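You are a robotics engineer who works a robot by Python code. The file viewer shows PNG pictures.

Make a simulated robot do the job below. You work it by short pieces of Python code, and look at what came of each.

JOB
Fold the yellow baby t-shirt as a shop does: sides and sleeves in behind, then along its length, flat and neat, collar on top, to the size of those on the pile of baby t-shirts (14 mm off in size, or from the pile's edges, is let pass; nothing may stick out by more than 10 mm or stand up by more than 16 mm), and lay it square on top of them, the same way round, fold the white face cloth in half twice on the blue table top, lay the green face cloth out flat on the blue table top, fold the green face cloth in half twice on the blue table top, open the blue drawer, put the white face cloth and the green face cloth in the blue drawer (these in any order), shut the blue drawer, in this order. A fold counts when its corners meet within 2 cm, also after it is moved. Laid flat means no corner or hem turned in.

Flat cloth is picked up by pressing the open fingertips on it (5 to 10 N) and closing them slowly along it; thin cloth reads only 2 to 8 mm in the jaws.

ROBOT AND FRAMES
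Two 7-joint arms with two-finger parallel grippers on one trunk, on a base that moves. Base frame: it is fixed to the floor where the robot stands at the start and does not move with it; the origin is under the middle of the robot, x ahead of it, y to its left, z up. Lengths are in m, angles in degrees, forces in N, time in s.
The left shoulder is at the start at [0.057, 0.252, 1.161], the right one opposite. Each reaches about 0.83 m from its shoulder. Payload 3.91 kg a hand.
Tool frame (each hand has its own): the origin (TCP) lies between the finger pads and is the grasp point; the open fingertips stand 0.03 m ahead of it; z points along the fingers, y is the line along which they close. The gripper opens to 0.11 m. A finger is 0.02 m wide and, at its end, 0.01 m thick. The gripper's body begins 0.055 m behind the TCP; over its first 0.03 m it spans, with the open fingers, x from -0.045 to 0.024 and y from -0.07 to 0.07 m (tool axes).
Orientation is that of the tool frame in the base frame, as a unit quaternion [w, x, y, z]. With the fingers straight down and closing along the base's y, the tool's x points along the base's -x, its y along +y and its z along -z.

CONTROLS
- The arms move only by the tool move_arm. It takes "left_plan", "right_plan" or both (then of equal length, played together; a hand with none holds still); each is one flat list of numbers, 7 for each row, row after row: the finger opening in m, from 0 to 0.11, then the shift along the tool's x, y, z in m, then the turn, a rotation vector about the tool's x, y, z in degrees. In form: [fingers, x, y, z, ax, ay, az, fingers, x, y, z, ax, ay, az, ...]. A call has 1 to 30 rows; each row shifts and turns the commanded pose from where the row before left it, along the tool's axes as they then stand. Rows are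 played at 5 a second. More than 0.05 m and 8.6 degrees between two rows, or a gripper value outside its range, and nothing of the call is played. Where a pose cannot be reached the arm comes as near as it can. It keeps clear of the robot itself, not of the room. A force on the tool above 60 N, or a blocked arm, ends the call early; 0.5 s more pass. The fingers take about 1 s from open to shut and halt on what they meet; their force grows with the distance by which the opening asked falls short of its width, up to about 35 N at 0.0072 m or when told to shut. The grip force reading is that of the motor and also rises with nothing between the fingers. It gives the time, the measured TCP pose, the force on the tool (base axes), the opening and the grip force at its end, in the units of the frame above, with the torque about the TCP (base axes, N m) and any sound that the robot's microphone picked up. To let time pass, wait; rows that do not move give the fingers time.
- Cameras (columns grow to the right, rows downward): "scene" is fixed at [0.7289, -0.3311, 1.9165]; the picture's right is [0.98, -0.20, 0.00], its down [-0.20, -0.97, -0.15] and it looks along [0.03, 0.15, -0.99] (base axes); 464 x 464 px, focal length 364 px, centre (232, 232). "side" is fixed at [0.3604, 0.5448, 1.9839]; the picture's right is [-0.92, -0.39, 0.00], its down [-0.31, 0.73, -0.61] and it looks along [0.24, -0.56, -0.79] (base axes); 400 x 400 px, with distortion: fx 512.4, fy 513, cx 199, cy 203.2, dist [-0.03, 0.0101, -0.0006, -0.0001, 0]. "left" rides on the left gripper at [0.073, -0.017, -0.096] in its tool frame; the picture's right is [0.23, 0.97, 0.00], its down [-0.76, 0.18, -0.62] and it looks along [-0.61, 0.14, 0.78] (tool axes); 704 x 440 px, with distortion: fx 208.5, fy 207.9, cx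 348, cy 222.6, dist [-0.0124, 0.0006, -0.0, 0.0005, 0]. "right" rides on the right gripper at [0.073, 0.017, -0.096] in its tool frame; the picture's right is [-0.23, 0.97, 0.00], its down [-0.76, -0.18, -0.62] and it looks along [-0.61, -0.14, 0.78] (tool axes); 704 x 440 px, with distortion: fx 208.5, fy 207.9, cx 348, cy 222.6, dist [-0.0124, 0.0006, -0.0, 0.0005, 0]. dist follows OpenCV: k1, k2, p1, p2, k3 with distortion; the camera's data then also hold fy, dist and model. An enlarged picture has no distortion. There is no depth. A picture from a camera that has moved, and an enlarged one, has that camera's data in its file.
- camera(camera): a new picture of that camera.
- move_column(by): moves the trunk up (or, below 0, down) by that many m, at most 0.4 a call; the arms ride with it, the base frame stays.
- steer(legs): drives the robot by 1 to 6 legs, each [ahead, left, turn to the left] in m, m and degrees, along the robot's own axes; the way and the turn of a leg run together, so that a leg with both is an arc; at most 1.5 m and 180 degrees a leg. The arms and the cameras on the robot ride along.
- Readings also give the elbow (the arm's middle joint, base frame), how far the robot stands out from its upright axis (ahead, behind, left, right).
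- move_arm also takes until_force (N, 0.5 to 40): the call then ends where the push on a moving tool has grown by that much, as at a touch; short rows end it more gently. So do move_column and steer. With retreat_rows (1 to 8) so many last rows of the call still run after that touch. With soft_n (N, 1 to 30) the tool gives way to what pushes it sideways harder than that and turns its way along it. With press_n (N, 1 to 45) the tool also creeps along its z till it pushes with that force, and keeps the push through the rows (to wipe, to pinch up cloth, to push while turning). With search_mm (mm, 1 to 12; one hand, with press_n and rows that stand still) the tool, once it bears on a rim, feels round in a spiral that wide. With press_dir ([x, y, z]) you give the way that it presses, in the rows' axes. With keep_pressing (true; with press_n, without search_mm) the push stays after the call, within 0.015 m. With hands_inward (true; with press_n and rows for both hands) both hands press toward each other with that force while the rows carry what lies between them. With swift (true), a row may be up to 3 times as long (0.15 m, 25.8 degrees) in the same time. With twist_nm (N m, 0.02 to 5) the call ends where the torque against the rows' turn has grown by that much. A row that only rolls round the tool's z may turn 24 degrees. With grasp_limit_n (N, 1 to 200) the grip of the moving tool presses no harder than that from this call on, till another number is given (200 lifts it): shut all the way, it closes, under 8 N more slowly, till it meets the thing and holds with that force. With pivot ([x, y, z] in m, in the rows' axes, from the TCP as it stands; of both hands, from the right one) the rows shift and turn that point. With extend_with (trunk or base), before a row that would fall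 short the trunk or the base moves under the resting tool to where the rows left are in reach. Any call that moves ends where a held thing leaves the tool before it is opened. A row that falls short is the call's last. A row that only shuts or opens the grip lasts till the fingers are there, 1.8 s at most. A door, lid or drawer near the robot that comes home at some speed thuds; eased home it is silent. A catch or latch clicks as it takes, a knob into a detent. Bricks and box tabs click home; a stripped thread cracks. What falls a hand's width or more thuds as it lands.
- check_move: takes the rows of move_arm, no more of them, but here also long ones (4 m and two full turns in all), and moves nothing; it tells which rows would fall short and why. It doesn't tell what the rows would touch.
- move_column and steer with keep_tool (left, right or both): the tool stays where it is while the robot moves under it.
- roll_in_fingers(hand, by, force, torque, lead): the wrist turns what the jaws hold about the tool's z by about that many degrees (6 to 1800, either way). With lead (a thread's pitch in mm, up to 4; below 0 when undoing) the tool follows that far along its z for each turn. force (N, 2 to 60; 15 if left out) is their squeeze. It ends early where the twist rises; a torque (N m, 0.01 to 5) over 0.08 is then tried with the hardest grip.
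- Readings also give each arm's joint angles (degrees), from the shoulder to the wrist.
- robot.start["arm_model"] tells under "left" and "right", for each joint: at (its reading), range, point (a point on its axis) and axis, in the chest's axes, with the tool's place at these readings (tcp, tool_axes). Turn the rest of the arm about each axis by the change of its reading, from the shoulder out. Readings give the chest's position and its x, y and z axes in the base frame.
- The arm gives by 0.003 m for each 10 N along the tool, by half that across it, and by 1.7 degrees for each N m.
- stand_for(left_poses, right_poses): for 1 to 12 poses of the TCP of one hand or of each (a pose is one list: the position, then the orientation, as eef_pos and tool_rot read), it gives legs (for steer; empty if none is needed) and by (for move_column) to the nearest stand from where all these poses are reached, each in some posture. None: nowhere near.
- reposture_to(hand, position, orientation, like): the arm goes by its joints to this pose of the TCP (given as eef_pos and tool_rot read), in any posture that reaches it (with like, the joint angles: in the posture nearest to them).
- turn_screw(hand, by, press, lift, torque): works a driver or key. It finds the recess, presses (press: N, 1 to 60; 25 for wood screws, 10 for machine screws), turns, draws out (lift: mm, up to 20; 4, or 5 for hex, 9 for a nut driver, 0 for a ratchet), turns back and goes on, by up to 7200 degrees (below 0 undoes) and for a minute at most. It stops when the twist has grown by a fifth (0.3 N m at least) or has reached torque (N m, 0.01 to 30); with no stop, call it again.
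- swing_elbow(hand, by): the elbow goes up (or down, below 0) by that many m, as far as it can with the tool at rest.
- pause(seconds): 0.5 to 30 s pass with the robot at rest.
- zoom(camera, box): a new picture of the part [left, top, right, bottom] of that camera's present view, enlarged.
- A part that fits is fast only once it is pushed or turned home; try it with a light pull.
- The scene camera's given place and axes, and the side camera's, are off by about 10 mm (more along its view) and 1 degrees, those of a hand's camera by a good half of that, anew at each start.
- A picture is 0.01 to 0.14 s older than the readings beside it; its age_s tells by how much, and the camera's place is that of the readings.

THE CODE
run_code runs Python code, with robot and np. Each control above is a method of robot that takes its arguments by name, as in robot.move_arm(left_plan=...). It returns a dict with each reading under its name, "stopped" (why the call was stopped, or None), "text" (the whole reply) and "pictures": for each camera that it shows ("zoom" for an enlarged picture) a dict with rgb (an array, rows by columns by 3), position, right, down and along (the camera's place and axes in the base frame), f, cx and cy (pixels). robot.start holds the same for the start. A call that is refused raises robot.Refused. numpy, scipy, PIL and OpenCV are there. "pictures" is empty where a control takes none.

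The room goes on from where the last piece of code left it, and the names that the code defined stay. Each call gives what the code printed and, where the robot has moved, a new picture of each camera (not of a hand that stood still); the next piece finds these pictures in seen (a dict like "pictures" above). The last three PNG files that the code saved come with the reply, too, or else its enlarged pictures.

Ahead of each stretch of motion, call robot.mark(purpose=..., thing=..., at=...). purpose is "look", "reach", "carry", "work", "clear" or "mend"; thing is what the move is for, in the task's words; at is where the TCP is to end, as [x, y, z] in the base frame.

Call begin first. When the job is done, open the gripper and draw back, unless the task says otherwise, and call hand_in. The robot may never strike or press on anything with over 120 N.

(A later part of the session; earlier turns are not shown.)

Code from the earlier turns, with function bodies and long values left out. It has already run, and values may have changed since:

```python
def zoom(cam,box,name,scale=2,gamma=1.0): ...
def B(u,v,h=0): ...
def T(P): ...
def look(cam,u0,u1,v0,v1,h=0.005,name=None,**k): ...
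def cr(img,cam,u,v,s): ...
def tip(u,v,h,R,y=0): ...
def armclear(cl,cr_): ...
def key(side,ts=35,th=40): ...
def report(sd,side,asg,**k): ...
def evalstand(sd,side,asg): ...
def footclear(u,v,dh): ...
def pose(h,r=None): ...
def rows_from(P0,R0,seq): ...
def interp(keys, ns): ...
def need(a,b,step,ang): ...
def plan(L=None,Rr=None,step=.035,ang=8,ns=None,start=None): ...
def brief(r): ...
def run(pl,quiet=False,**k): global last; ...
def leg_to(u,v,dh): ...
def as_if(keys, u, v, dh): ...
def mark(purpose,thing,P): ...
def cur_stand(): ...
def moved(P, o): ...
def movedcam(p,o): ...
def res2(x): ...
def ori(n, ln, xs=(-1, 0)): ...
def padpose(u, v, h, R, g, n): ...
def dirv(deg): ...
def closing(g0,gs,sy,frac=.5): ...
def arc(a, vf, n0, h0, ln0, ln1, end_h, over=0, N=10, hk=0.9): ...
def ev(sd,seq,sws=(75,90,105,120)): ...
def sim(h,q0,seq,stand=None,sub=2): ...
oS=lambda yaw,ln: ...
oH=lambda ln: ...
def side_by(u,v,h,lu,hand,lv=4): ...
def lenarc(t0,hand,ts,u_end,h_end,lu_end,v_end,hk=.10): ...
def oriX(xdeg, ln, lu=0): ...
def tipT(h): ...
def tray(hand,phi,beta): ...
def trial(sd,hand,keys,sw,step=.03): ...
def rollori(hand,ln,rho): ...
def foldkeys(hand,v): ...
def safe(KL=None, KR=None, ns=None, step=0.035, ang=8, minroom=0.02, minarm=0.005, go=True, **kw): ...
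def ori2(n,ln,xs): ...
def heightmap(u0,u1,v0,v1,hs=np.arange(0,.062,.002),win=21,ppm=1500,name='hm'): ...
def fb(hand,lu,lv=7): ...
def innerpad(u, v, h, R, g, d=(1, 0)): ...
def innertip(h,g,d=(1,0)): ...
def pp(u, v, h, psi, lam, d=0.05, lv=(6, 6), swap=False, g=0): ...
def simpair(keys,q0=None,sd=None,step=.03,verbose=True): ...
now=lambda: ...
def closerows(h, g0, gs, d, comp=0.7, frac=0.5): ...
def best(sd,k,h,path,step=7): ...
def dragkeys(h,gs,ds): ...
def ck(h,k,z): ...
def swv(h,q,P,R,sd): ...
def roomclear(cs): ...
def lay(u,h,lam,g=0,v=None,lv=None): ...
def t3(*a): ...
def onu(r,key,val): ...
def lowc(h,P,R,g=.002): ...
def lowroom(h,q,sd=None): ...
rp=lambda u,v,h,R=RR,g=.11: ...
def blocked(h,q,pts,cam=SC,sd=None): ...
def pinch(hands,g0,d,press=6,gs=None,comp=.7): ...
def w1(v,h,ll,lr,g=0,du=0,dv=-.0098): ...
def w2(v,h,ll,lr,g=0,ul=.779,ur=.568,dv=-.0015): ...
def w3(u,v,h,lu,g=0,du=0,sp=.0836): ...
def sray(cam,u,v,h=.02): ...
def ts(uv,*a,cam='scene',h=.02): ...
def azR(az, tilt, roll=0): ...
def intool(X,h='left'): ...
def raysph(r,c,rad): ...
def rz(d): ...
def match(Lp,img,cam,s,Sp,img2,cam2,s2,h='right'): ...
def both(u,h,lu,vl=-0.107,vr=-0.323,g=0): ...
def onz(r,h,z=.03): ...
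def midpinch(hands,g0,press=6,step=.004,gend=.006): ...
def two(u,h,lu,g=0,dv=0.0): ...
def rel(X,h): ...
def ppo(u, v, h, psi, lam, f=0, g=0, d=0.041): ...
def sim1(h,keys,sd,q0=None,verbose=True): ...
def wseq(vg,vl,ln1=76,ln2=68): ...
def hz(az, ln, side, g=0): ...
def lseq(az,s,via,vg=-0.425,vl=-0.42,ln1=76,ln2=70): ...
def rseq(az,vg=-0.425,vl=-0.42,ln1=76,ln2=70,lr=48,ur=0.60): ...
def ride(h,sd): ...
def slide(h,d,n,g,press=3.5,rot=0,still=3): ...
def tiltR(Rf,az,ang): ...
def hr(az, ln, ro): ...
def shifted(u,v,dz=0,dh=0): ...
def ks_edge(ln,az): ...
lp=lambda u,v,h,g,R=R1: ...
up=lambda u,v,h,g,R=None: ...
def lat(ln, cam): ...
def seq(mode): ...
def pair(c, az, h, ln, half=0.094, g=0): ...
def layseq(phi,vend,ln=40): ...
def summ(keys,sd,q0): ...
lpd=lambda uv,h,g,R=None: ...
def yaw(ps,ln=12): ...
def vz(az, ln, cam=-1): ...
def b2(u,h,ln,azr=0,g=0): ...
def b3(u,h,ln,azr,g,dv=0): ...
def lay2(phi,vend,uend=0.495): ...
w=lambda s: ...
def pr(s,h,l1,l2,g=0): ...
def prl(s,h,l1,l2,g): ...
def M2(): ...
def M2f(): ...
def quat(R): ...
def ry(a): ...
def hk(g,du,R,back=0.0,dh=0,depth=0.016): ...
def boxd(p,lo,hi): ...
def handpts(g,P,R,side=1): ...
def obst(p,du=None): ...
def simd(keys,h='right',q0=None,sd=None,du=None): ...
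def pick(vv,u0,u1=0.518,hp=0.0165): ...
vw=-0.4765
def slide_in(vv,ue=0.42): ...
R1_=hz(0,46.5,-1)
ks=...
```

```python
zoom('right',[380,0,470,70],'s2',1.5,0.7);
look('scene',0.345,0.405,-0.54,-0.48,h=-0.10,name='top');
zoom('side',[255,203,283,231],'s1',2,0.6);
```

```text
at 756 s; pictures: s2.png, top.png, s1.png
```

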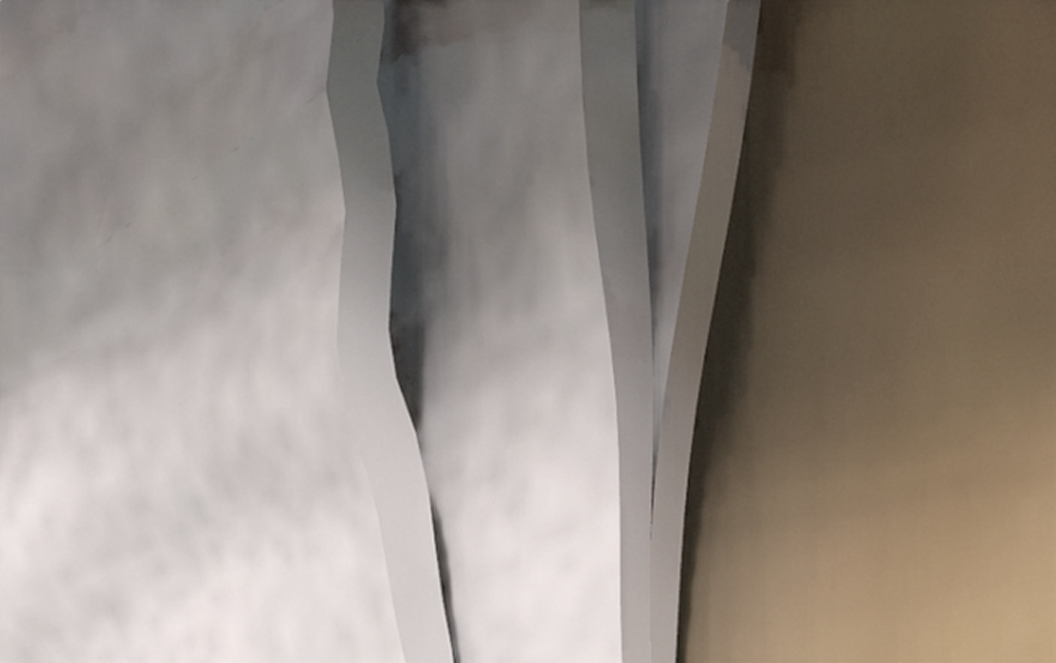

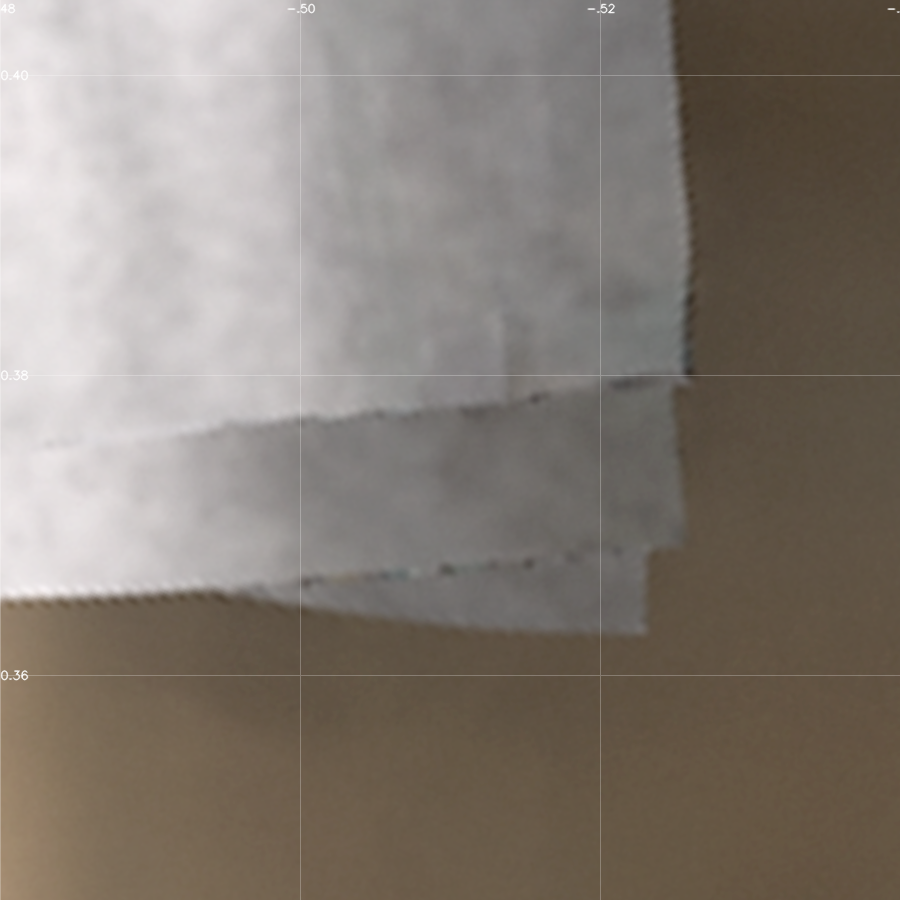

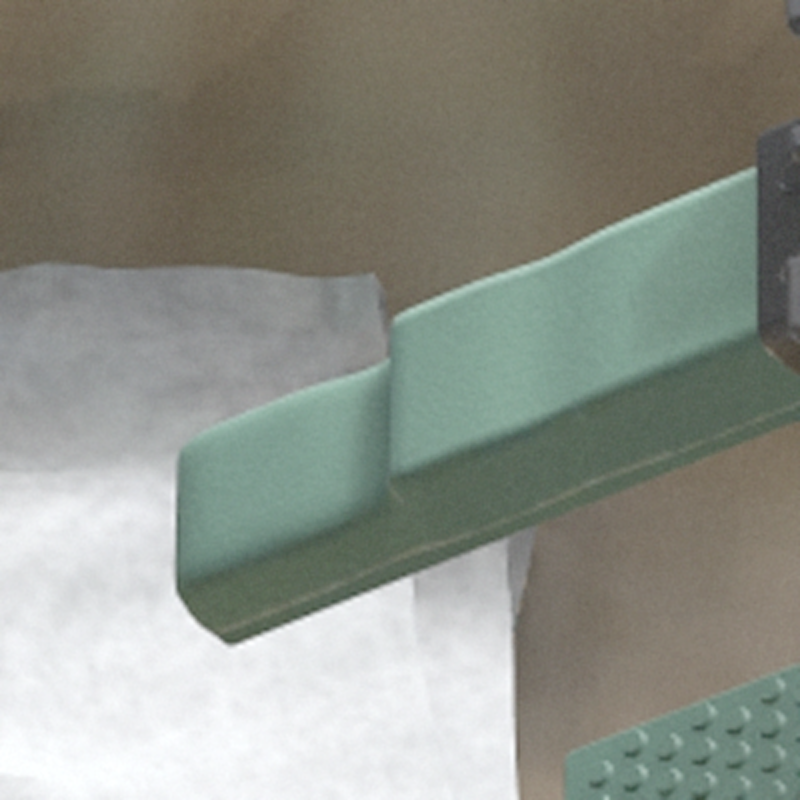

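```python
def edge3(ray_,pts,h0=-0.10):
    # intersect a hand-camera ray with the plane through the scene camera and an edge seen in the top view
    o=sray('scene',*pts[0],h0)[0];a=B(*pts[0],h0)-o;b=B(*pts[1],h0)-o;n=np.cross(a,b)
    t=((o-ray_[0])@n)/(ray_[1]@n);return T(ray_[0]+t*ray_[1]).round(4)
eD=[(0.3765,-0.495),(0.379,-0.52)];eC=[(0.366,-0.497),(0.3683,-0.52)];eB=[(0.3633,-0.508),(0.3627,-0.523)]
for n,e,a,b in[('D',eD,(333,5),(384,5)),('C',eC,(580,5),(636,5)),('B',eB,(727,5),(759,5))]:
    print(n,'top',edge3(cr('s2','right',*a,1.5),e),'bottom',edge3(cr('s2','right',*b,1.5),e))
print('D corner',ts((0.3797,-0.5258),('s1','side',376,273,2),h=-0.10))
```

```text
D top [ 0.3809 -0.5187 -0.0884] bottom [ 0.3801 -0.5183 -0.0927]
C top [ 0.3685 -0.5149 -0.096 ] bottom [ 0.3676 -0.5144 -0.1009]
B top [ 0.3626 -0.5129 -0.1026] bottom [ 0.3621 -0.5126 -0.1056]
D corner (array([ 0.3822, -0.5256, -0.0919]), array([0.001, 0.001]))
at 756 s; pictures: none, as the robot has not moved
```

```python
RQ=hz(0,8,-1);vq=-0.517
ks=[(0.035,*tip(0.385,-0.48,-0.04,hz(0,26,-1))),lp(0.3755,vq,-0.078,0.021,RQ)]
simd([now()[1]]+ks+[lp(0.3755,vq,-0.0995,0.021,RQ)]);
```

```text
1 err 0.000 body [0.055 0.232 0.118 0.112 0.125 0.094] fing [0.081 0.264 0.164 0.066 0.105 0.118] wrist 0.111 room 0.095 torso 0.196 [ 53  74 -87 110  25 -40 -21]
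2 err 0.000 body [0.072 0.284 0.084 0.116 0.075 0.11 ] fing [0.105 0.315 0.127 0.039 0.107 0.141] wrist 0.143 room 0.097 torso 0.190 [ 63  67 -92  93  61 -45 -52]
3 err 0.000 body [0.08  0.309 0.067 0.094 0.073 0.108] fing [0.119 0.344 0.127 0.017 0.111 0.148] wrist 0.139 room 0.095 torso 0.187 [ 61  65 -92  90  61 -42 -52]
at 756 s; pictures: none, as the robot has not moved
```

```python
mark('mend','white face cloth',lp(0.3755,vq,-0.0995,0.021,RQ)[1])
r=safe(None,ks,ns=[4,4],minroom=0.004)
zoom('right',[260,90,440,250],'s2',1.5,0.7);
zoom('side',[245,190,295,240],'s1',2,0.6);
look('scene',0.33,0.43,-0.57,-0.47,h=-0.10,name='top');
```

```text
hand room 0.077 rows 8 room 0.097 arm 0.384 every row is in reach OK
left tip [0.4323 0.0364 0.1405] z [ 0.41 -0.15 -0.9 ] x [0.34 0.94 0.  ] open 0.0305 grip 0.1 F [-1.1 -1.1  0.2] 
    q [90.4, 40.9, -95.9, 125.8, 47.8, -74.6, -18.8] elb [0.294 0.371 0.379]
right tip [ 0.3865 -0.5164 -0.0764] z [ 0.14  0.   -0.99] x [ 0. -1. -0.] open 0.0213 grip 0.0 F [0.1 0.3 0.6] 
    q [63.4, 67.3, -93.2, 93.2, 61.3, -44.0, -51.1] elb [ 0.149 -0.624  0.345]
t 758.3 stopped None stand [ 0.003 -0.077] -0.1 chest [ 0.013 -0.076  0.454] [-0.483, 0.032]
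["right joints allow a turn about the tool's z of: [230.0, -140.0]", 'stops so far: 3']
at 758 s; pictures: scene, right, side, s2.png, s1.png, top.png
```

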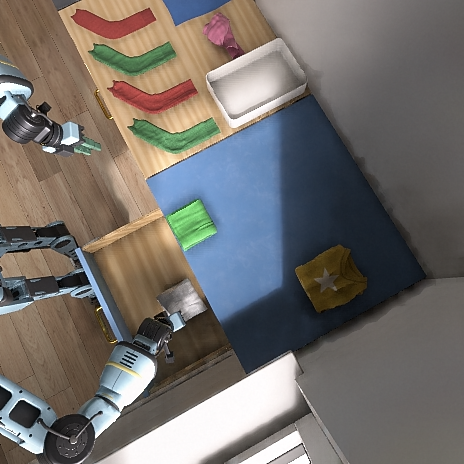

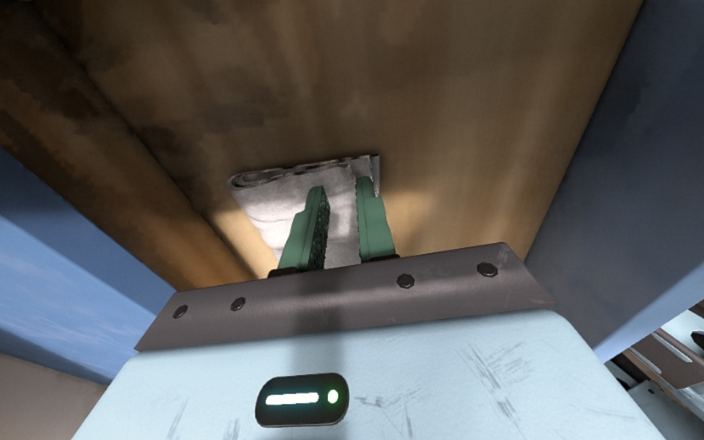

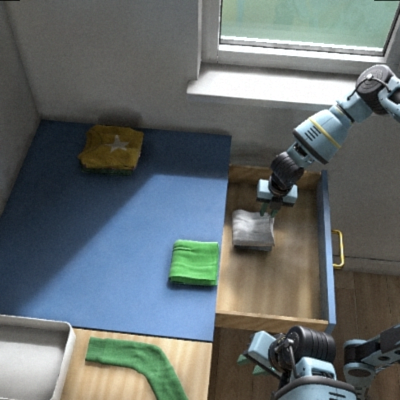

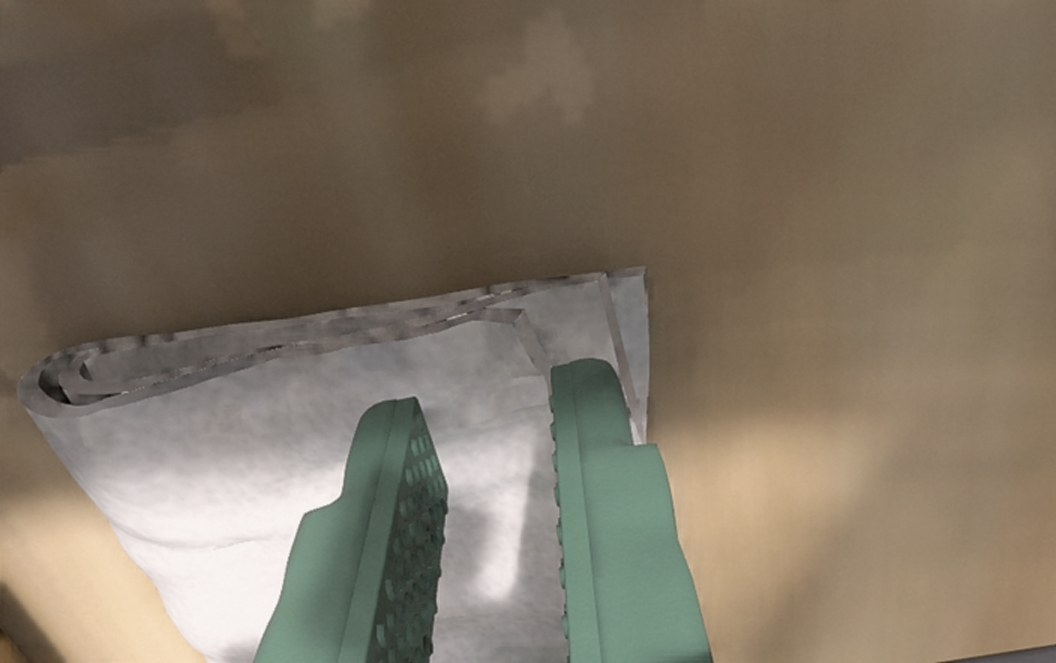

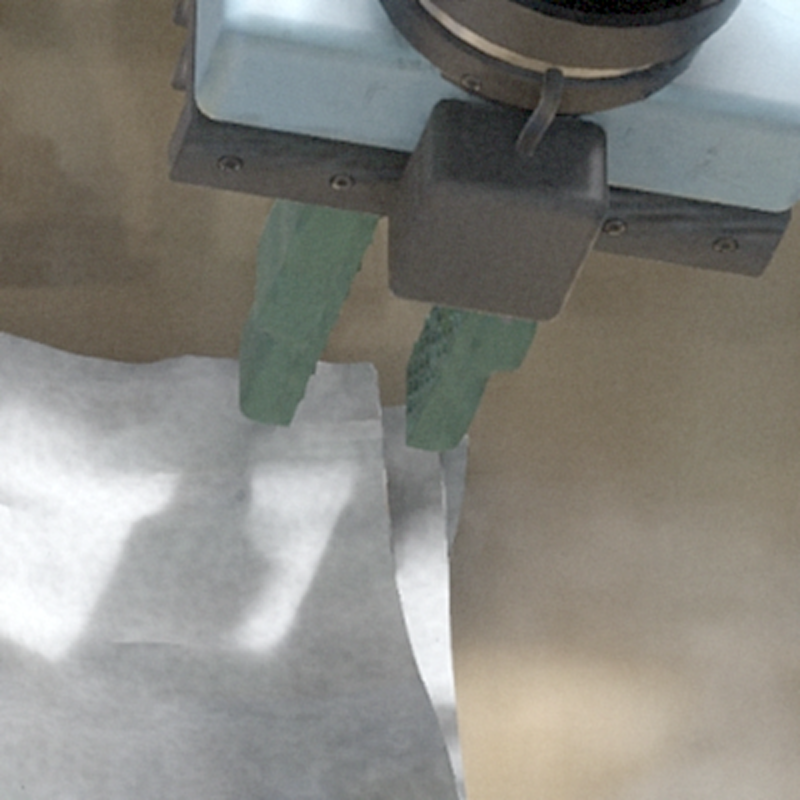

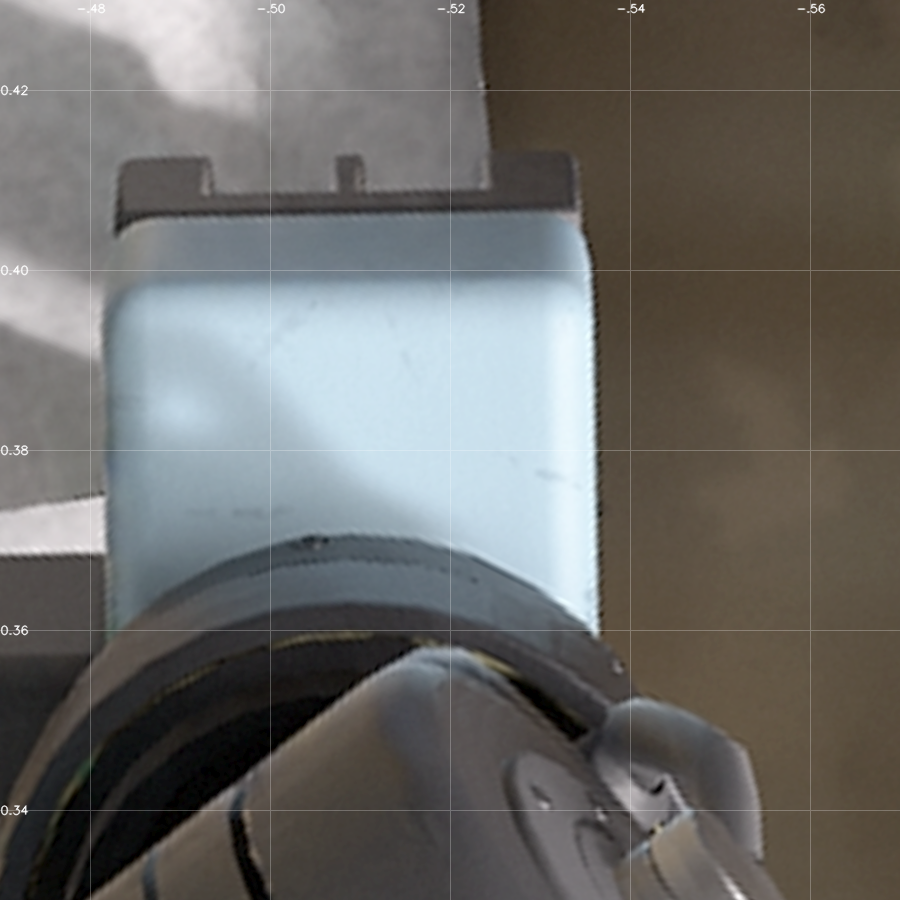

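```python
r=safe(None,[lp(0.3762,vq,-0.0995,0.021,RQ)],ns=[4],minroom=0.004,until_force=4)
zoom('right',[260,90,440,250],'s2',1.5,0.7);
zoom('side',[245,195,295,245],'s1',2,0.6);
```

```text
hand room 0.070 rows 4 room 0.096 arm 0.384 every row is in reach OK
left tip [0.4325 0.0366 0.1404] z [ 0.41 -0.15 -0.9 ] x [0.34 0.94 0.  ] open 0.0305 grip 0.0 F [-1.4 -1.1  0.3] 
    q [90.4, 40.9, -95.9, 125.8, 47.7, -74.6, -18.8] elb [0.294 0.371 0.379]
right tip [ 0.3862 -0.5175 -0.0982] z [ 0.13  0.01 -0.99] x [ 0.   -1.   -0.01] open 0.0213 grip 0.1 F [0.  0.1 1.2] 
    q [61.6, 64.8, -93.5, 88.9, 62.1, -41.7, -52.6] elb [ 0.155 -0.616  0.332]
t 759.6 stopped None stand [ 0.003 -0.077] -0.1 chest [ 0.013 -0.076  0.454] [-0.483, 0.032]
["right joints allow a turn about the tool's z of: [230.0, -140.0]", 'stops so far: 3']
at 760 s; pictures: scene, right, side, s2.png, s1.png
```

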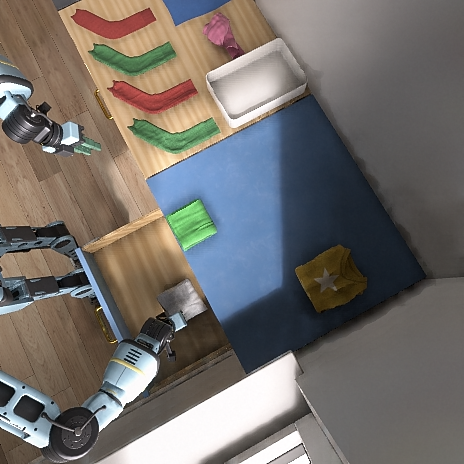

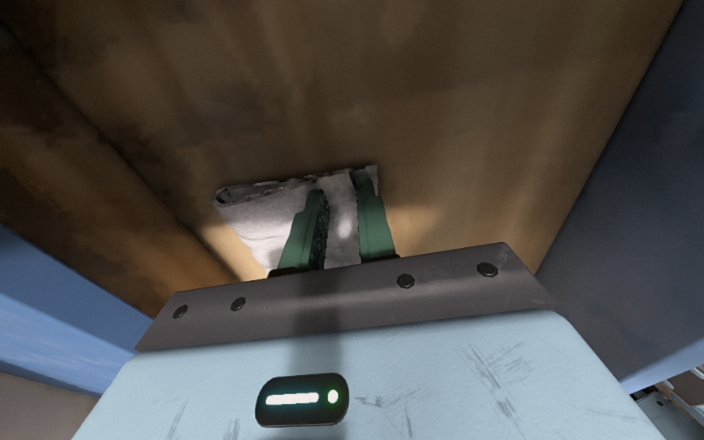

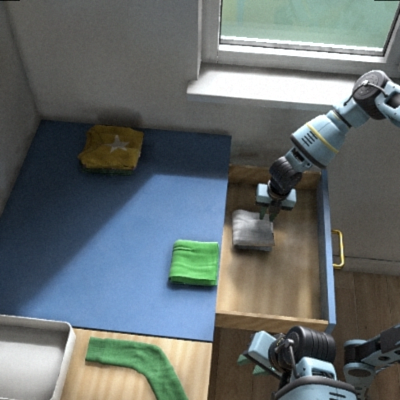

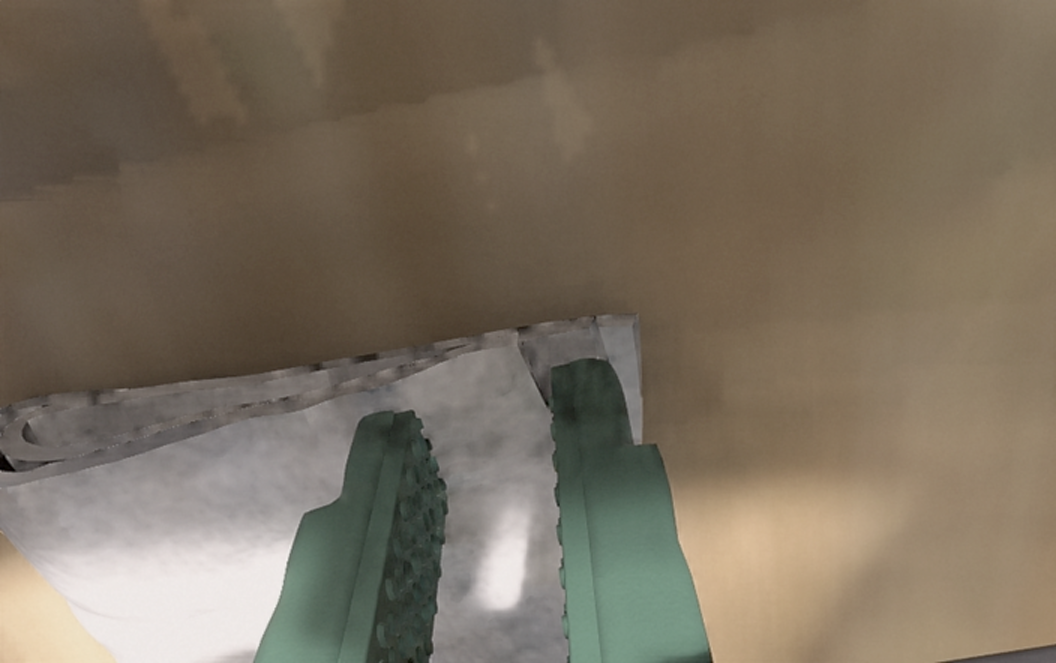

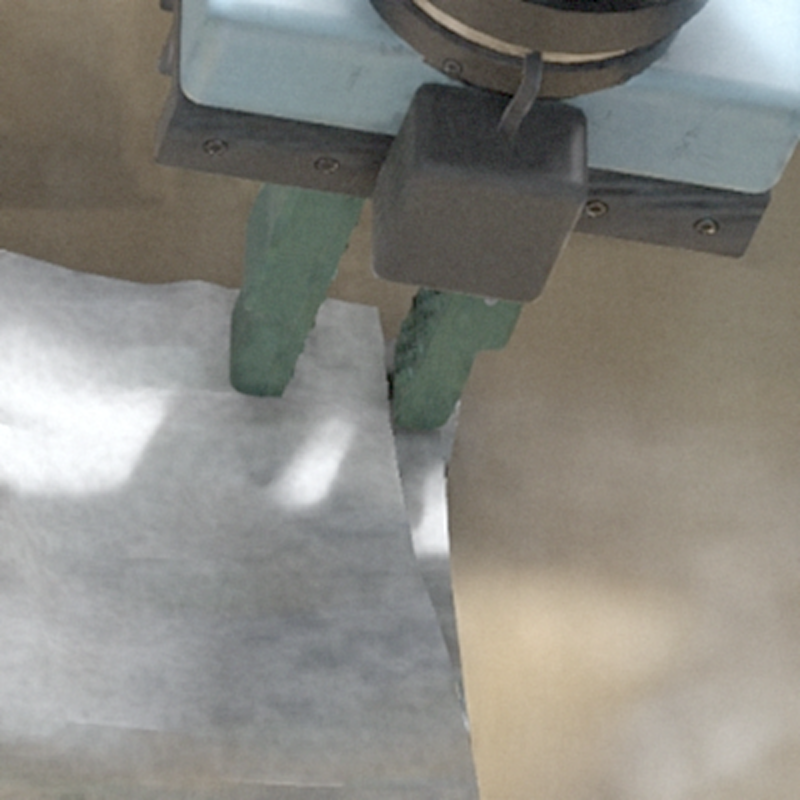

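```python
k1=lp(0.3755,vq,-0.1003,0.004,RQ)
kc=(0,k1[1],k1[2])
r=safe(None,[k1,kc,kc],ns=[5,1,1],minroom=0.004)
if r['right_opening']>0.002:
    r=safe(None,[(0,kc[1]+np.array([0,0,0.008]),kc[2])],ns=[2],minroom=0.004)
zoom('right',[260,90,440,250],'s2',1.5,0.7);
zoom('side',[245,195,295,245],'s1',2,0.6);
```

```text
hand room 0.073 rows 7 room 0.094 arm 0.384 every row is in reach OK
left tip [0.4324 0.0365 0.1404] z [ 0.41 -0.15 -0.9 ] x [0.34 0.94 0.  ] open 0.0305 grip 0.0 F [-1.2 -1.   0.4] 
    q [90.4, 40.9, -95.9, 125.8, 47.8, -74.6, -18.8] elb [0.294 0.371 0.379]
right tip [ 0.3776 -0.5171 -0.1   ] z [ 0.14 -0.01 -0.99] x [ 0.   -1.    0.01] open 0.0 grip 27.4 F [ 0.2 -0.4  1.5] 
    q [60.6, 65.6, -93.6, 90.6, 59.0, -41.5, -49.7] elb [ 0.151 -0.619  0.333]
t 761.5 stopped None stand [ 0.003 -0.077] -0.1 chest [ 0.013 -0.076  0.454] [-0.483, 0.032]
["right joints allow a turn about the tool's z of: [230.0, -130.0]", 'stops so far: 3']
at 762 s; pictures: scene, right, side, s2.png, s1.png
```

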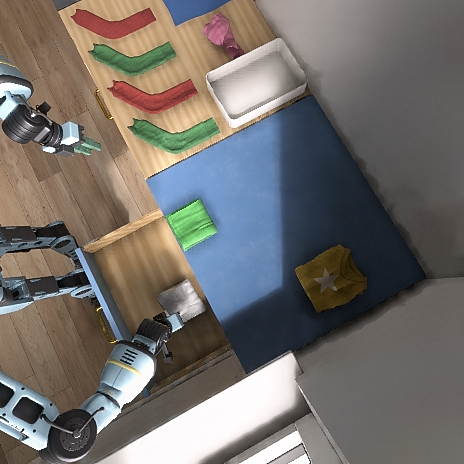

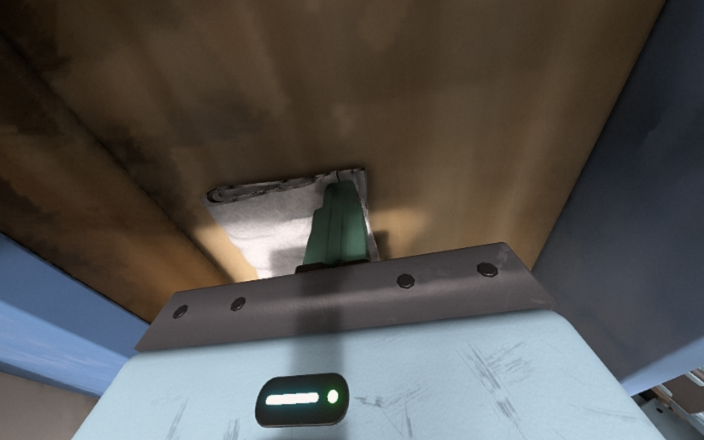

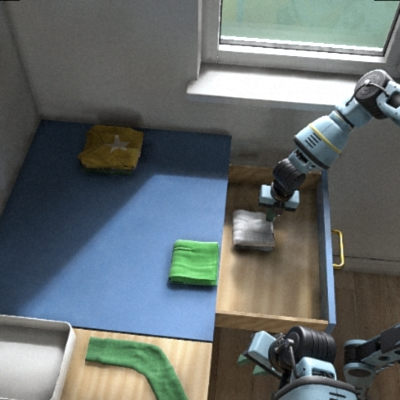

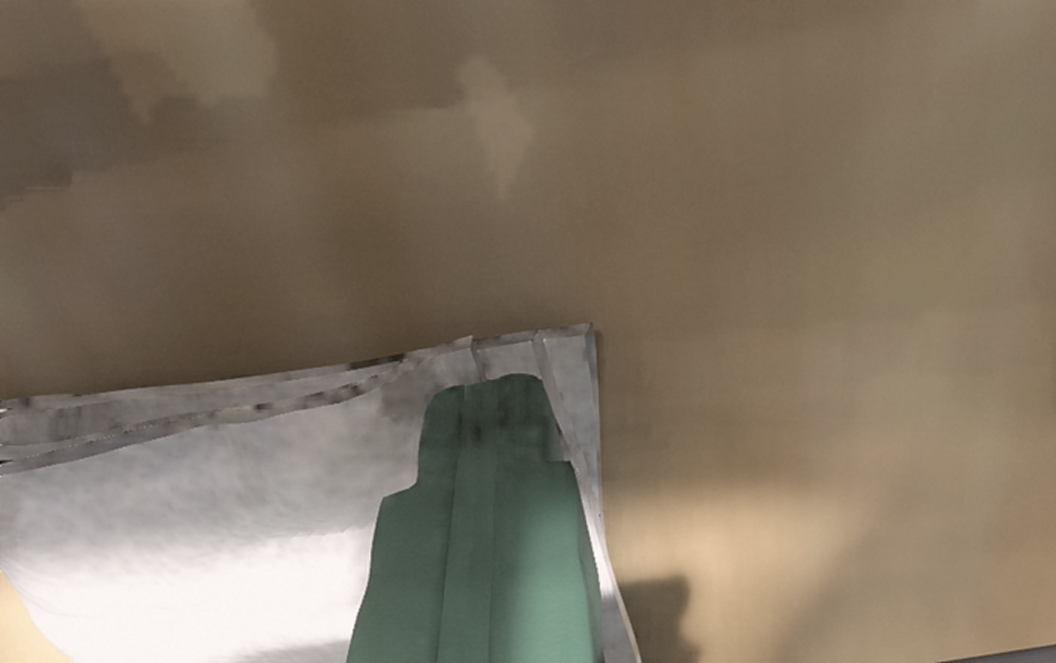

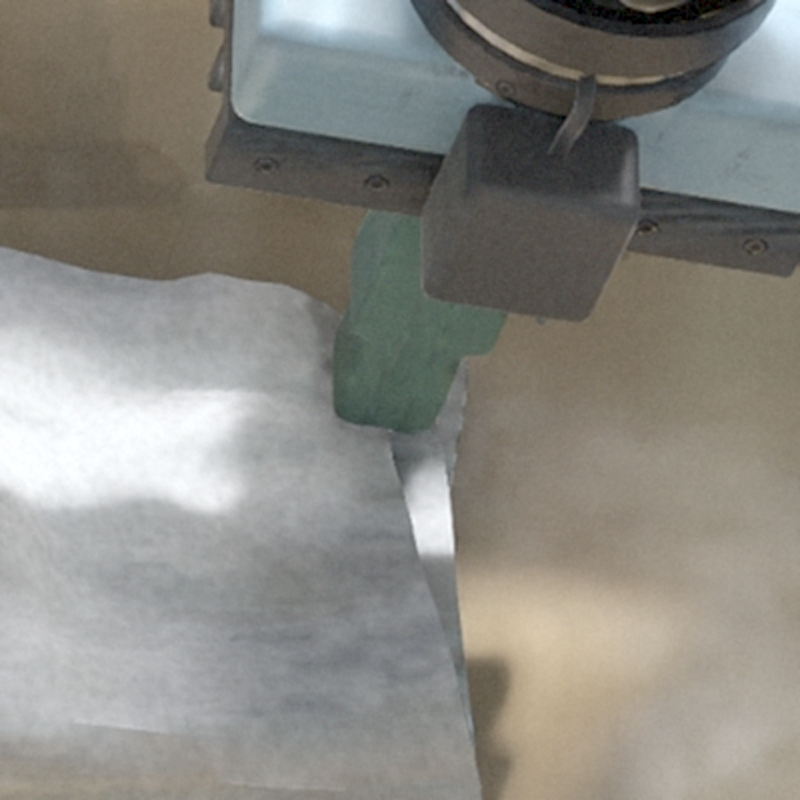

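```python
RQ=hz(0,22,-1)
P,R=pose('right')
ks=[(0,P+np.array([0,0,0.014]),R),lp(0.373,vq,-0.085,0.025,RQ),lp(0.3735,vq,-0.1045,0.025,RQ)]
simd([now()[1]]+ks)
mark('mend','white face cloth',ks[-1][1])
r=safe(None,ks,ns=[2,3,4],minroom=0.004)
zoom('right',[260,90,440,250],'s3',1.5,0.7);
if not r['stopped'] and r['right_contact_force'][2]<12:
    r=safe(None,[lp(0.3735,vq,-0.1045,0.013,RQ)],ns=[5],minroom=0.004)
zoom('right',[260,90,440,250],'s2',1.5,0.7);
zoom('side',[245,195,295,245],'s1',2,0.6);
```

```text
1 err 0.000 body [0.072 0.309 0.073 0.101 0.081 0.103] fing [0.122 0.344 0.127 0.025 0.13  0.153] wrist 0.138 room 0.096 torso 0.189 [ 62  67 -93  93  59 -43 -50]
2 err 0.000 body [0.06  0.309 0.068 0.09  0.086 0.091] fing [0.1   0.344 0.127 0.029 0.117 0.132] wrist 0.113 room 0.090 torso 0.191 [ 54  71 -90  99  34 -32 -30]
3 err 0.000 body [0.053 0.309 0.054 0.071 0.098 0.084] fing [0.099 0.344 0.127 0.01  0.119 0.126] wrist 0.096 room 0.087 torso 0.191 [ 53  69 -90  95  33 -31 -29]
hand room 0.081 rows 9 room 0.087 arm 0.384 every row is in reach OK
left tip [0.4324 0.0366 0.1406] z [ 0.41 -0.15 -0.9 ] x [0.34 0.94 0.  ] open 0.0305 grip 0.1 F [-1.2 -0.9  0.5] 
    q [90.4, 40.9, -95.9, 125.8, 47.7, -74.6, -18.8] elb [0.294 0.371 0.379]
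right tip [ 0.3853 -0.5168 -0.0988] z [ 0.37  0.   -0.93] x [-0.01 -1.   -0.01] open 0.0249 grip 0.0 F [ 0.4 -0.5  3.4] 
    q [52.3, 68.7, -89.4, 95.1, 33.6, -30.7, -29.3] elb [ 0.124 -0.628  0.331]
t 763.7 stopped None stand [ 0.003 -0.077] -0.1 chest [ 0.013 -0.076  0.454] [-0.483, 0.032]
["right joints allow a turn about the tool's z of: [310.0, -190.0]", 'stops so far: 3']
hand room 0.102 rows 5 room 0.085 arm 0.384 every row is in reach OK
left tip [0.4324 0.0366 0.1404] z [ 0.41 -0.15 -0.9 ] x [ 0.34  0.94 -0.  ] open 0.0305 grip 0.0 F [-1.  -1.2  0.5] 
    q [90.3, 40.9, -95.9, 125.8, 47.7, -74.6, -18.8] elb [0.294 0.371 0.379]
right tip [ 0.3805 -0.5167 -0.1023] z [ 0.37  0.   -0.93] x [ 0. -1. -0.] open 0.0126 grip 0.3 F [ 1.9 -0.2  3.6] 
    q [51.4, 68.7, -89.2, 95.2, 32.0, -30.5, -28.5] elb [ 0.123 -0.627  0.33 ]
t 764.8 stopped None stand [ 0.003 -0.077] -0.1 chest [ 0.013 -0.076  0.454] [-0.483, 0.032]
["right joints allow a turn about the tool's z of: [310.0, -190.0]", 'stops so far: 3']
at 765 s; pictures: scene, right, side, s3.png, s2.png, s1.png
```

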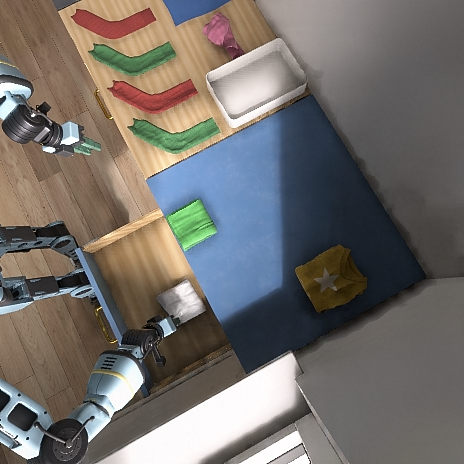

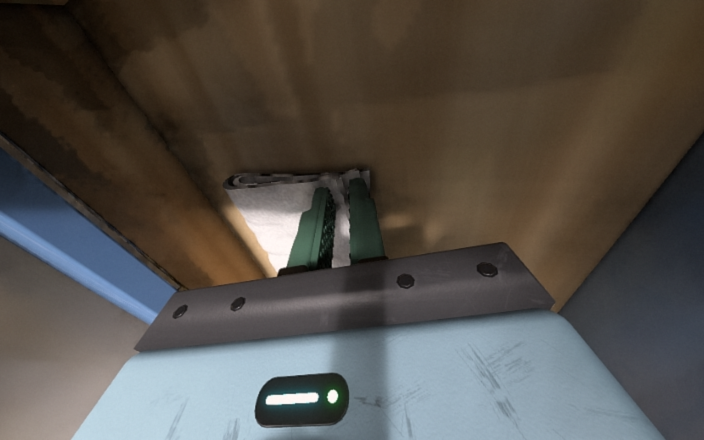

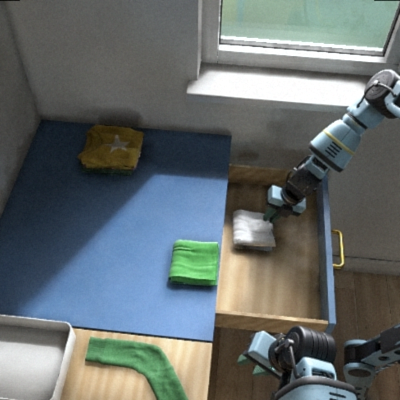

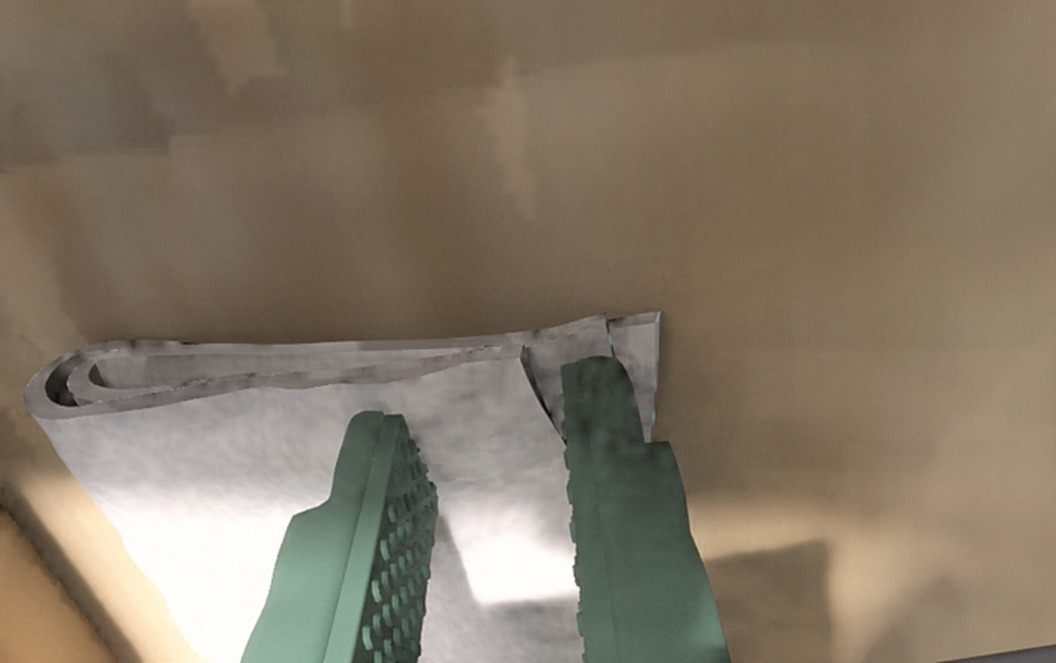

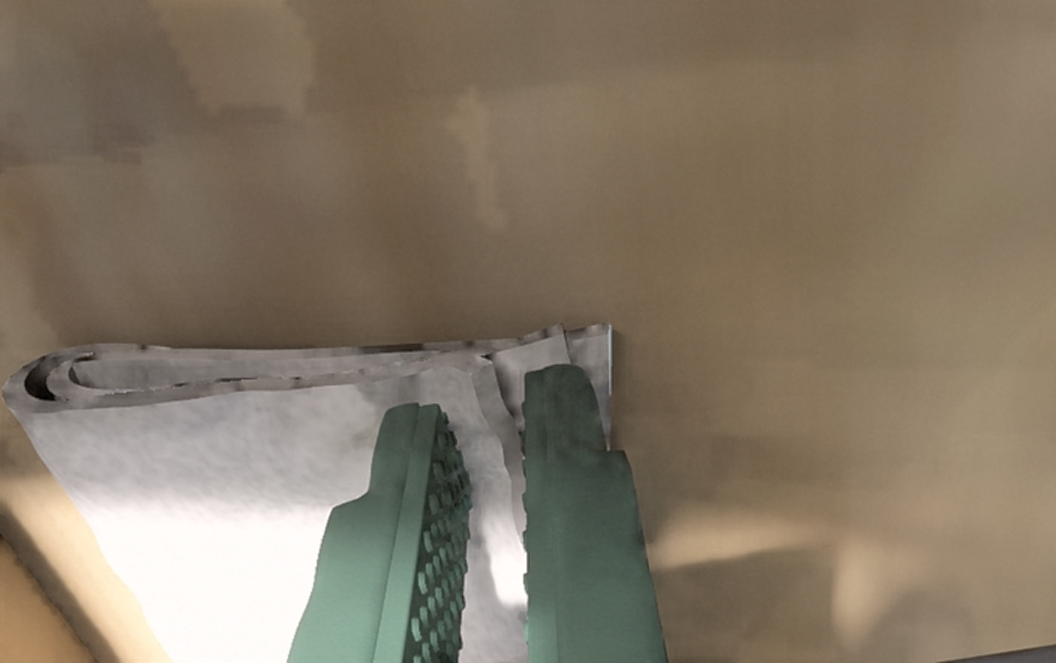

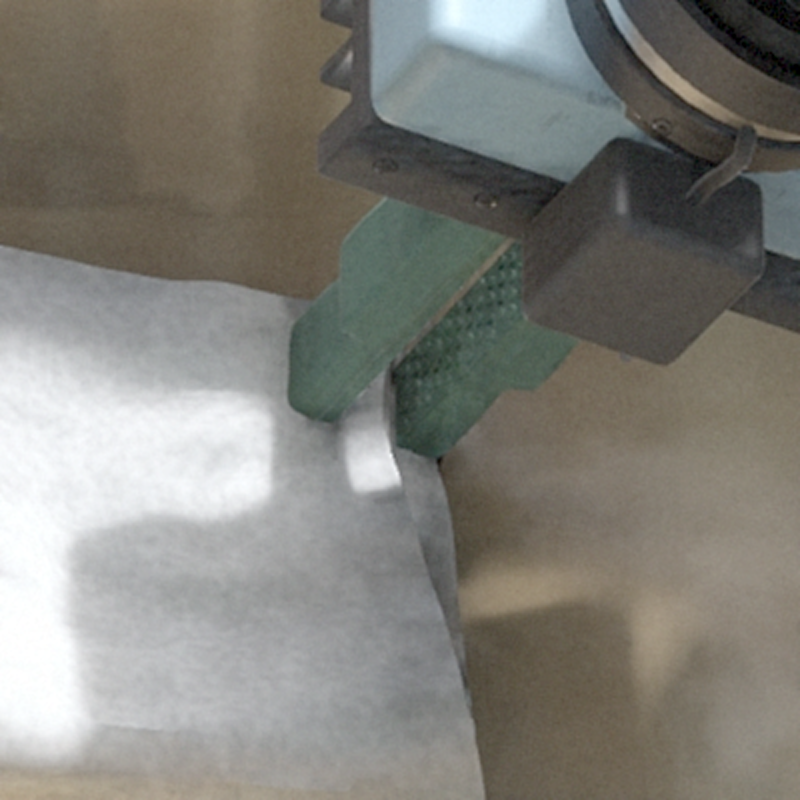

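```python
kc=(0,*tip(0.380,vq,-0.1035,RQ))
r=safe(None,[(0.005,kc[1],kc[2]),kc,kc],ns=[3,1,1],minroom=0.004)
if r['right_opening']>0.0015:
    r=safe(None,[(0,*tip(0.379,vq,-0.090,RQ))],ns=[3],minroom=0.004)
zoom('right',[260,90,440,250],'s2',1.5,0.7);
zoom('side',[245,195,295,245],'s1',2,0.6);
```

```text
hand room 0.105 rows 5 room 0.085 arm 0.384 every row is in reach OK
left tip [0.4324 0.0365 0.1405] z [ 0.41 -0.15 -0.9 ] x [ 0.34  0.94 -0.  ] open 0.0305 grip 0.1 F [-1.2 -1.2  0.6] 
    q [90.4, 40.9, -95.9, 125.8, 47.8, -74.6, -18.8] elb [0.294 0.371 0.379]
right tip [ 0.3806 -0.517  -0.1013] z [ 0.38 -0.   -0.92] x [ 0. -1.  0.] open 0.0056 grip 0.7 F [ 0.4 -0.2  2.7] 
    q [51.0, 69.0, -88.8, 95.6, 31.0, -30.5, -27.8] elb [ 0.121 -0.628  0.33 ]
t 766.6 stopped stopped in row 3 (right hand): the held thing left the tool; the commanded pose is now the measured one stand [ 0.003 -0.077] -0.1 chest [ 0.013 -0.076  0.454] [-0.483, 0.031]
["right joints allow a turn about the tool's z of: [310.0, -190.0]", 'stops so far: 3', 'stopped in row 3 (right hand): the held thing left the tool; the commanded pose is now the measured one']
hand room 0.107 rows 3 room 0.086 arm 0.384 every row is in reach OK
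left tip [0.4325 0.0365 0.1406] z [ 0.41 -0.15 -0.9 ] x [0.34 0.94 0.  ] open 0.0305 grip 0.2 F [-1.1 -0.9  0.5] 
    q [90.4, 40.9, -95.9, 125.8, 47.8, -74.6, -18.8] elb [0.294 0.371 0.379]
right tip [ 0.3794 -0.5174 -0.0906] z [ 0.37  0.   -0.93] x [-0. -1. -0.] open 0.0025 grip 34.9 F [0.8 0.1 0.1] 
    q [52.1, 70.4, -89.0, 97.5, 33.2, -31.3, -29.4] elb [ 0.119 -0.631  0.338]
t 767.5 stopped None stand [ 0.003 -0.077] -0.1 chest [ 0.013 -0.076  0.454] [-0.483, 0.031]
["right joints allow a turn about the tool's z of: [310.0, -180.0]", 'stops so far: 3']
at 768 s; pictures: scene, right, side, s2.png, s1.png
```

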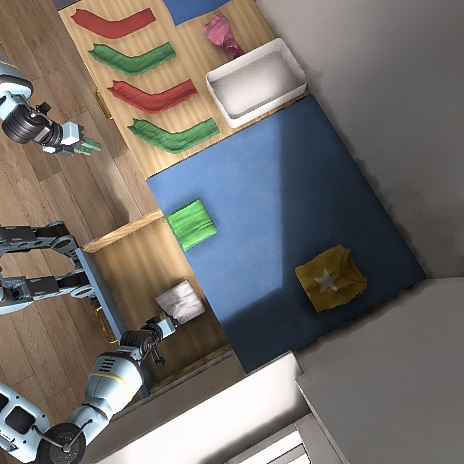

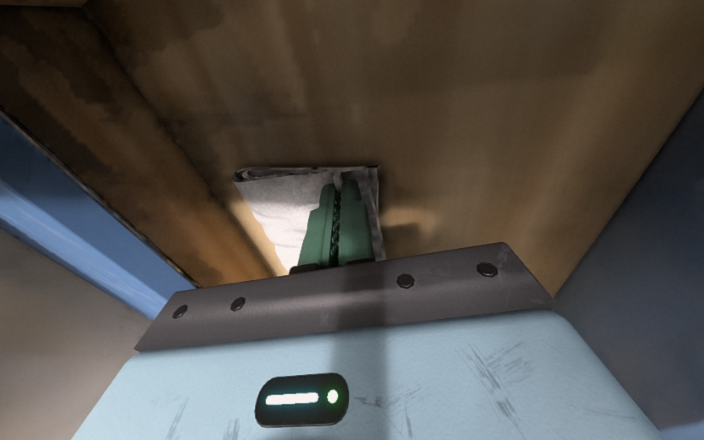

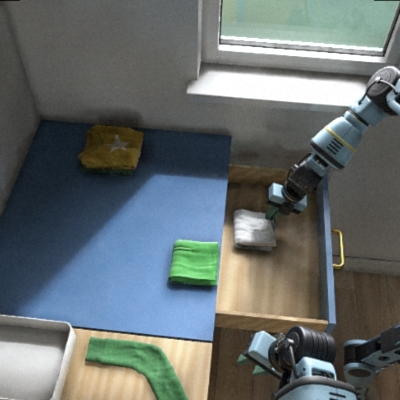

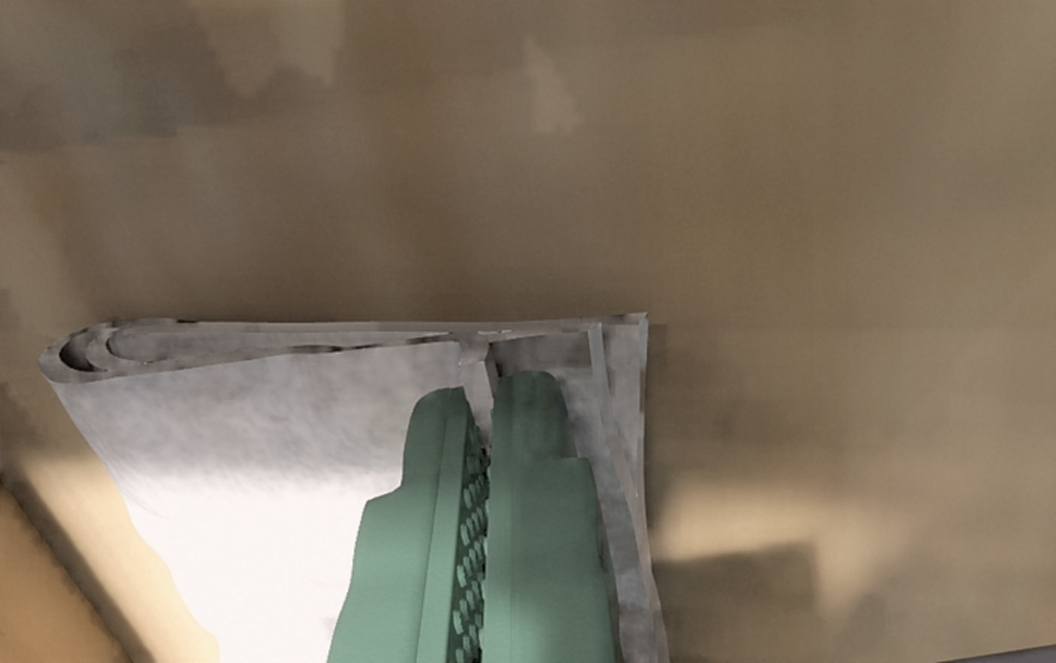

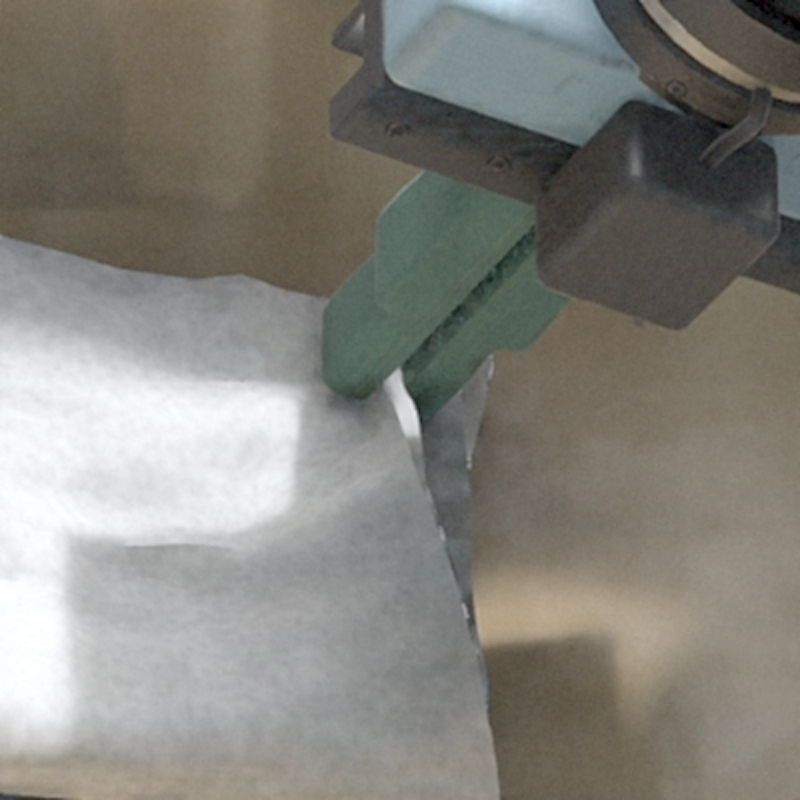

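```python
RQ2=hz(0,32,-1)
ks=[(0,*tip(0.378,vq,-0.068,hz(0,26,-1))),(0,*tip(0.368,vq,-0.070,hz(0,30,-1))),(0,*tip(0.364,vq,-0.085,RQ2))]
simd([now()[1]]+ks)
r=safe(None,ks,ns=[3,2,3],minroom=0.004)
zoom('right',[260,90,440,250],'s2',1.5,0.7);
zoom('side',[230,195,295,260],'s1',2,0.6);
look('scene',0.33,0.53,-0.57,-0.37,h=-0.10,name='top');
```

```text
1 err 0.000 body [0.053 0.31  0.067 0.089 0.109 0.085] fing [0.103 0.344 0.127 0.035 0.135 0.138] wrist 0.108 room 0.088 torso 0.196 [ 49  74 -86 103  24 -31 -22]
2 err 0.000 body [0.035 0.309 0.067 0.087 0.127 0.069] fing [0.088 0.344 0.127 0.043 0.139 0.123] wrist 0.095 room 0.086 torso 0.198 [ 44  75 -83 104  11 -30 -11]
3 err 0.000 body [0.019 0.309 0.054 0.068 0.139 0.056] fing [0.079 0.344 0.127 0.028 0.149 0.111] wrist 0.074 room 0.082 torso 0.197 [ 39  73 -81 102   2 -29  -4]
hand room 0.114 rows 8 room 0.082 arm 0.384 every row is in reach OK
left tip [0.4325 0.0366 0.1405] z [ 0.41 -0.15 -0.9 ] x [0.34 0.94 0.  ] open 0.0305 grip 0.1 F [-0.9 -0.9  0.2] 
    q [90.4, 40.9, -95.9, 125.8, 47.8, -74.6, -18.8] elb [0.294 0.371 0.379]
right tip [ 0.3639 -0.5167 -0.0852] z [ 0.53 -0.01 -0.85] x [-0.   -1.    0.01] open 0.0025 grip 35.3 F [ 0.6 -0.1  0.4] 
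    q [38.8, 73.0, -81.0, 102.1, 2.0, -29.2, -4.4] elb [ 0.089 -0.638  0.336]
t 769.6 stopped None stand [ 0.003 -0.077] -0.1 chest [ 0.013 -0.076  0.454] [-0.483, 0.031]
["right joints allow a turn about the tool's z of: [300.0, -210.0]", 'stops so far: 3']
at 770 s; pictures: scene, right, side, s2.png, s1.png, top.png
```

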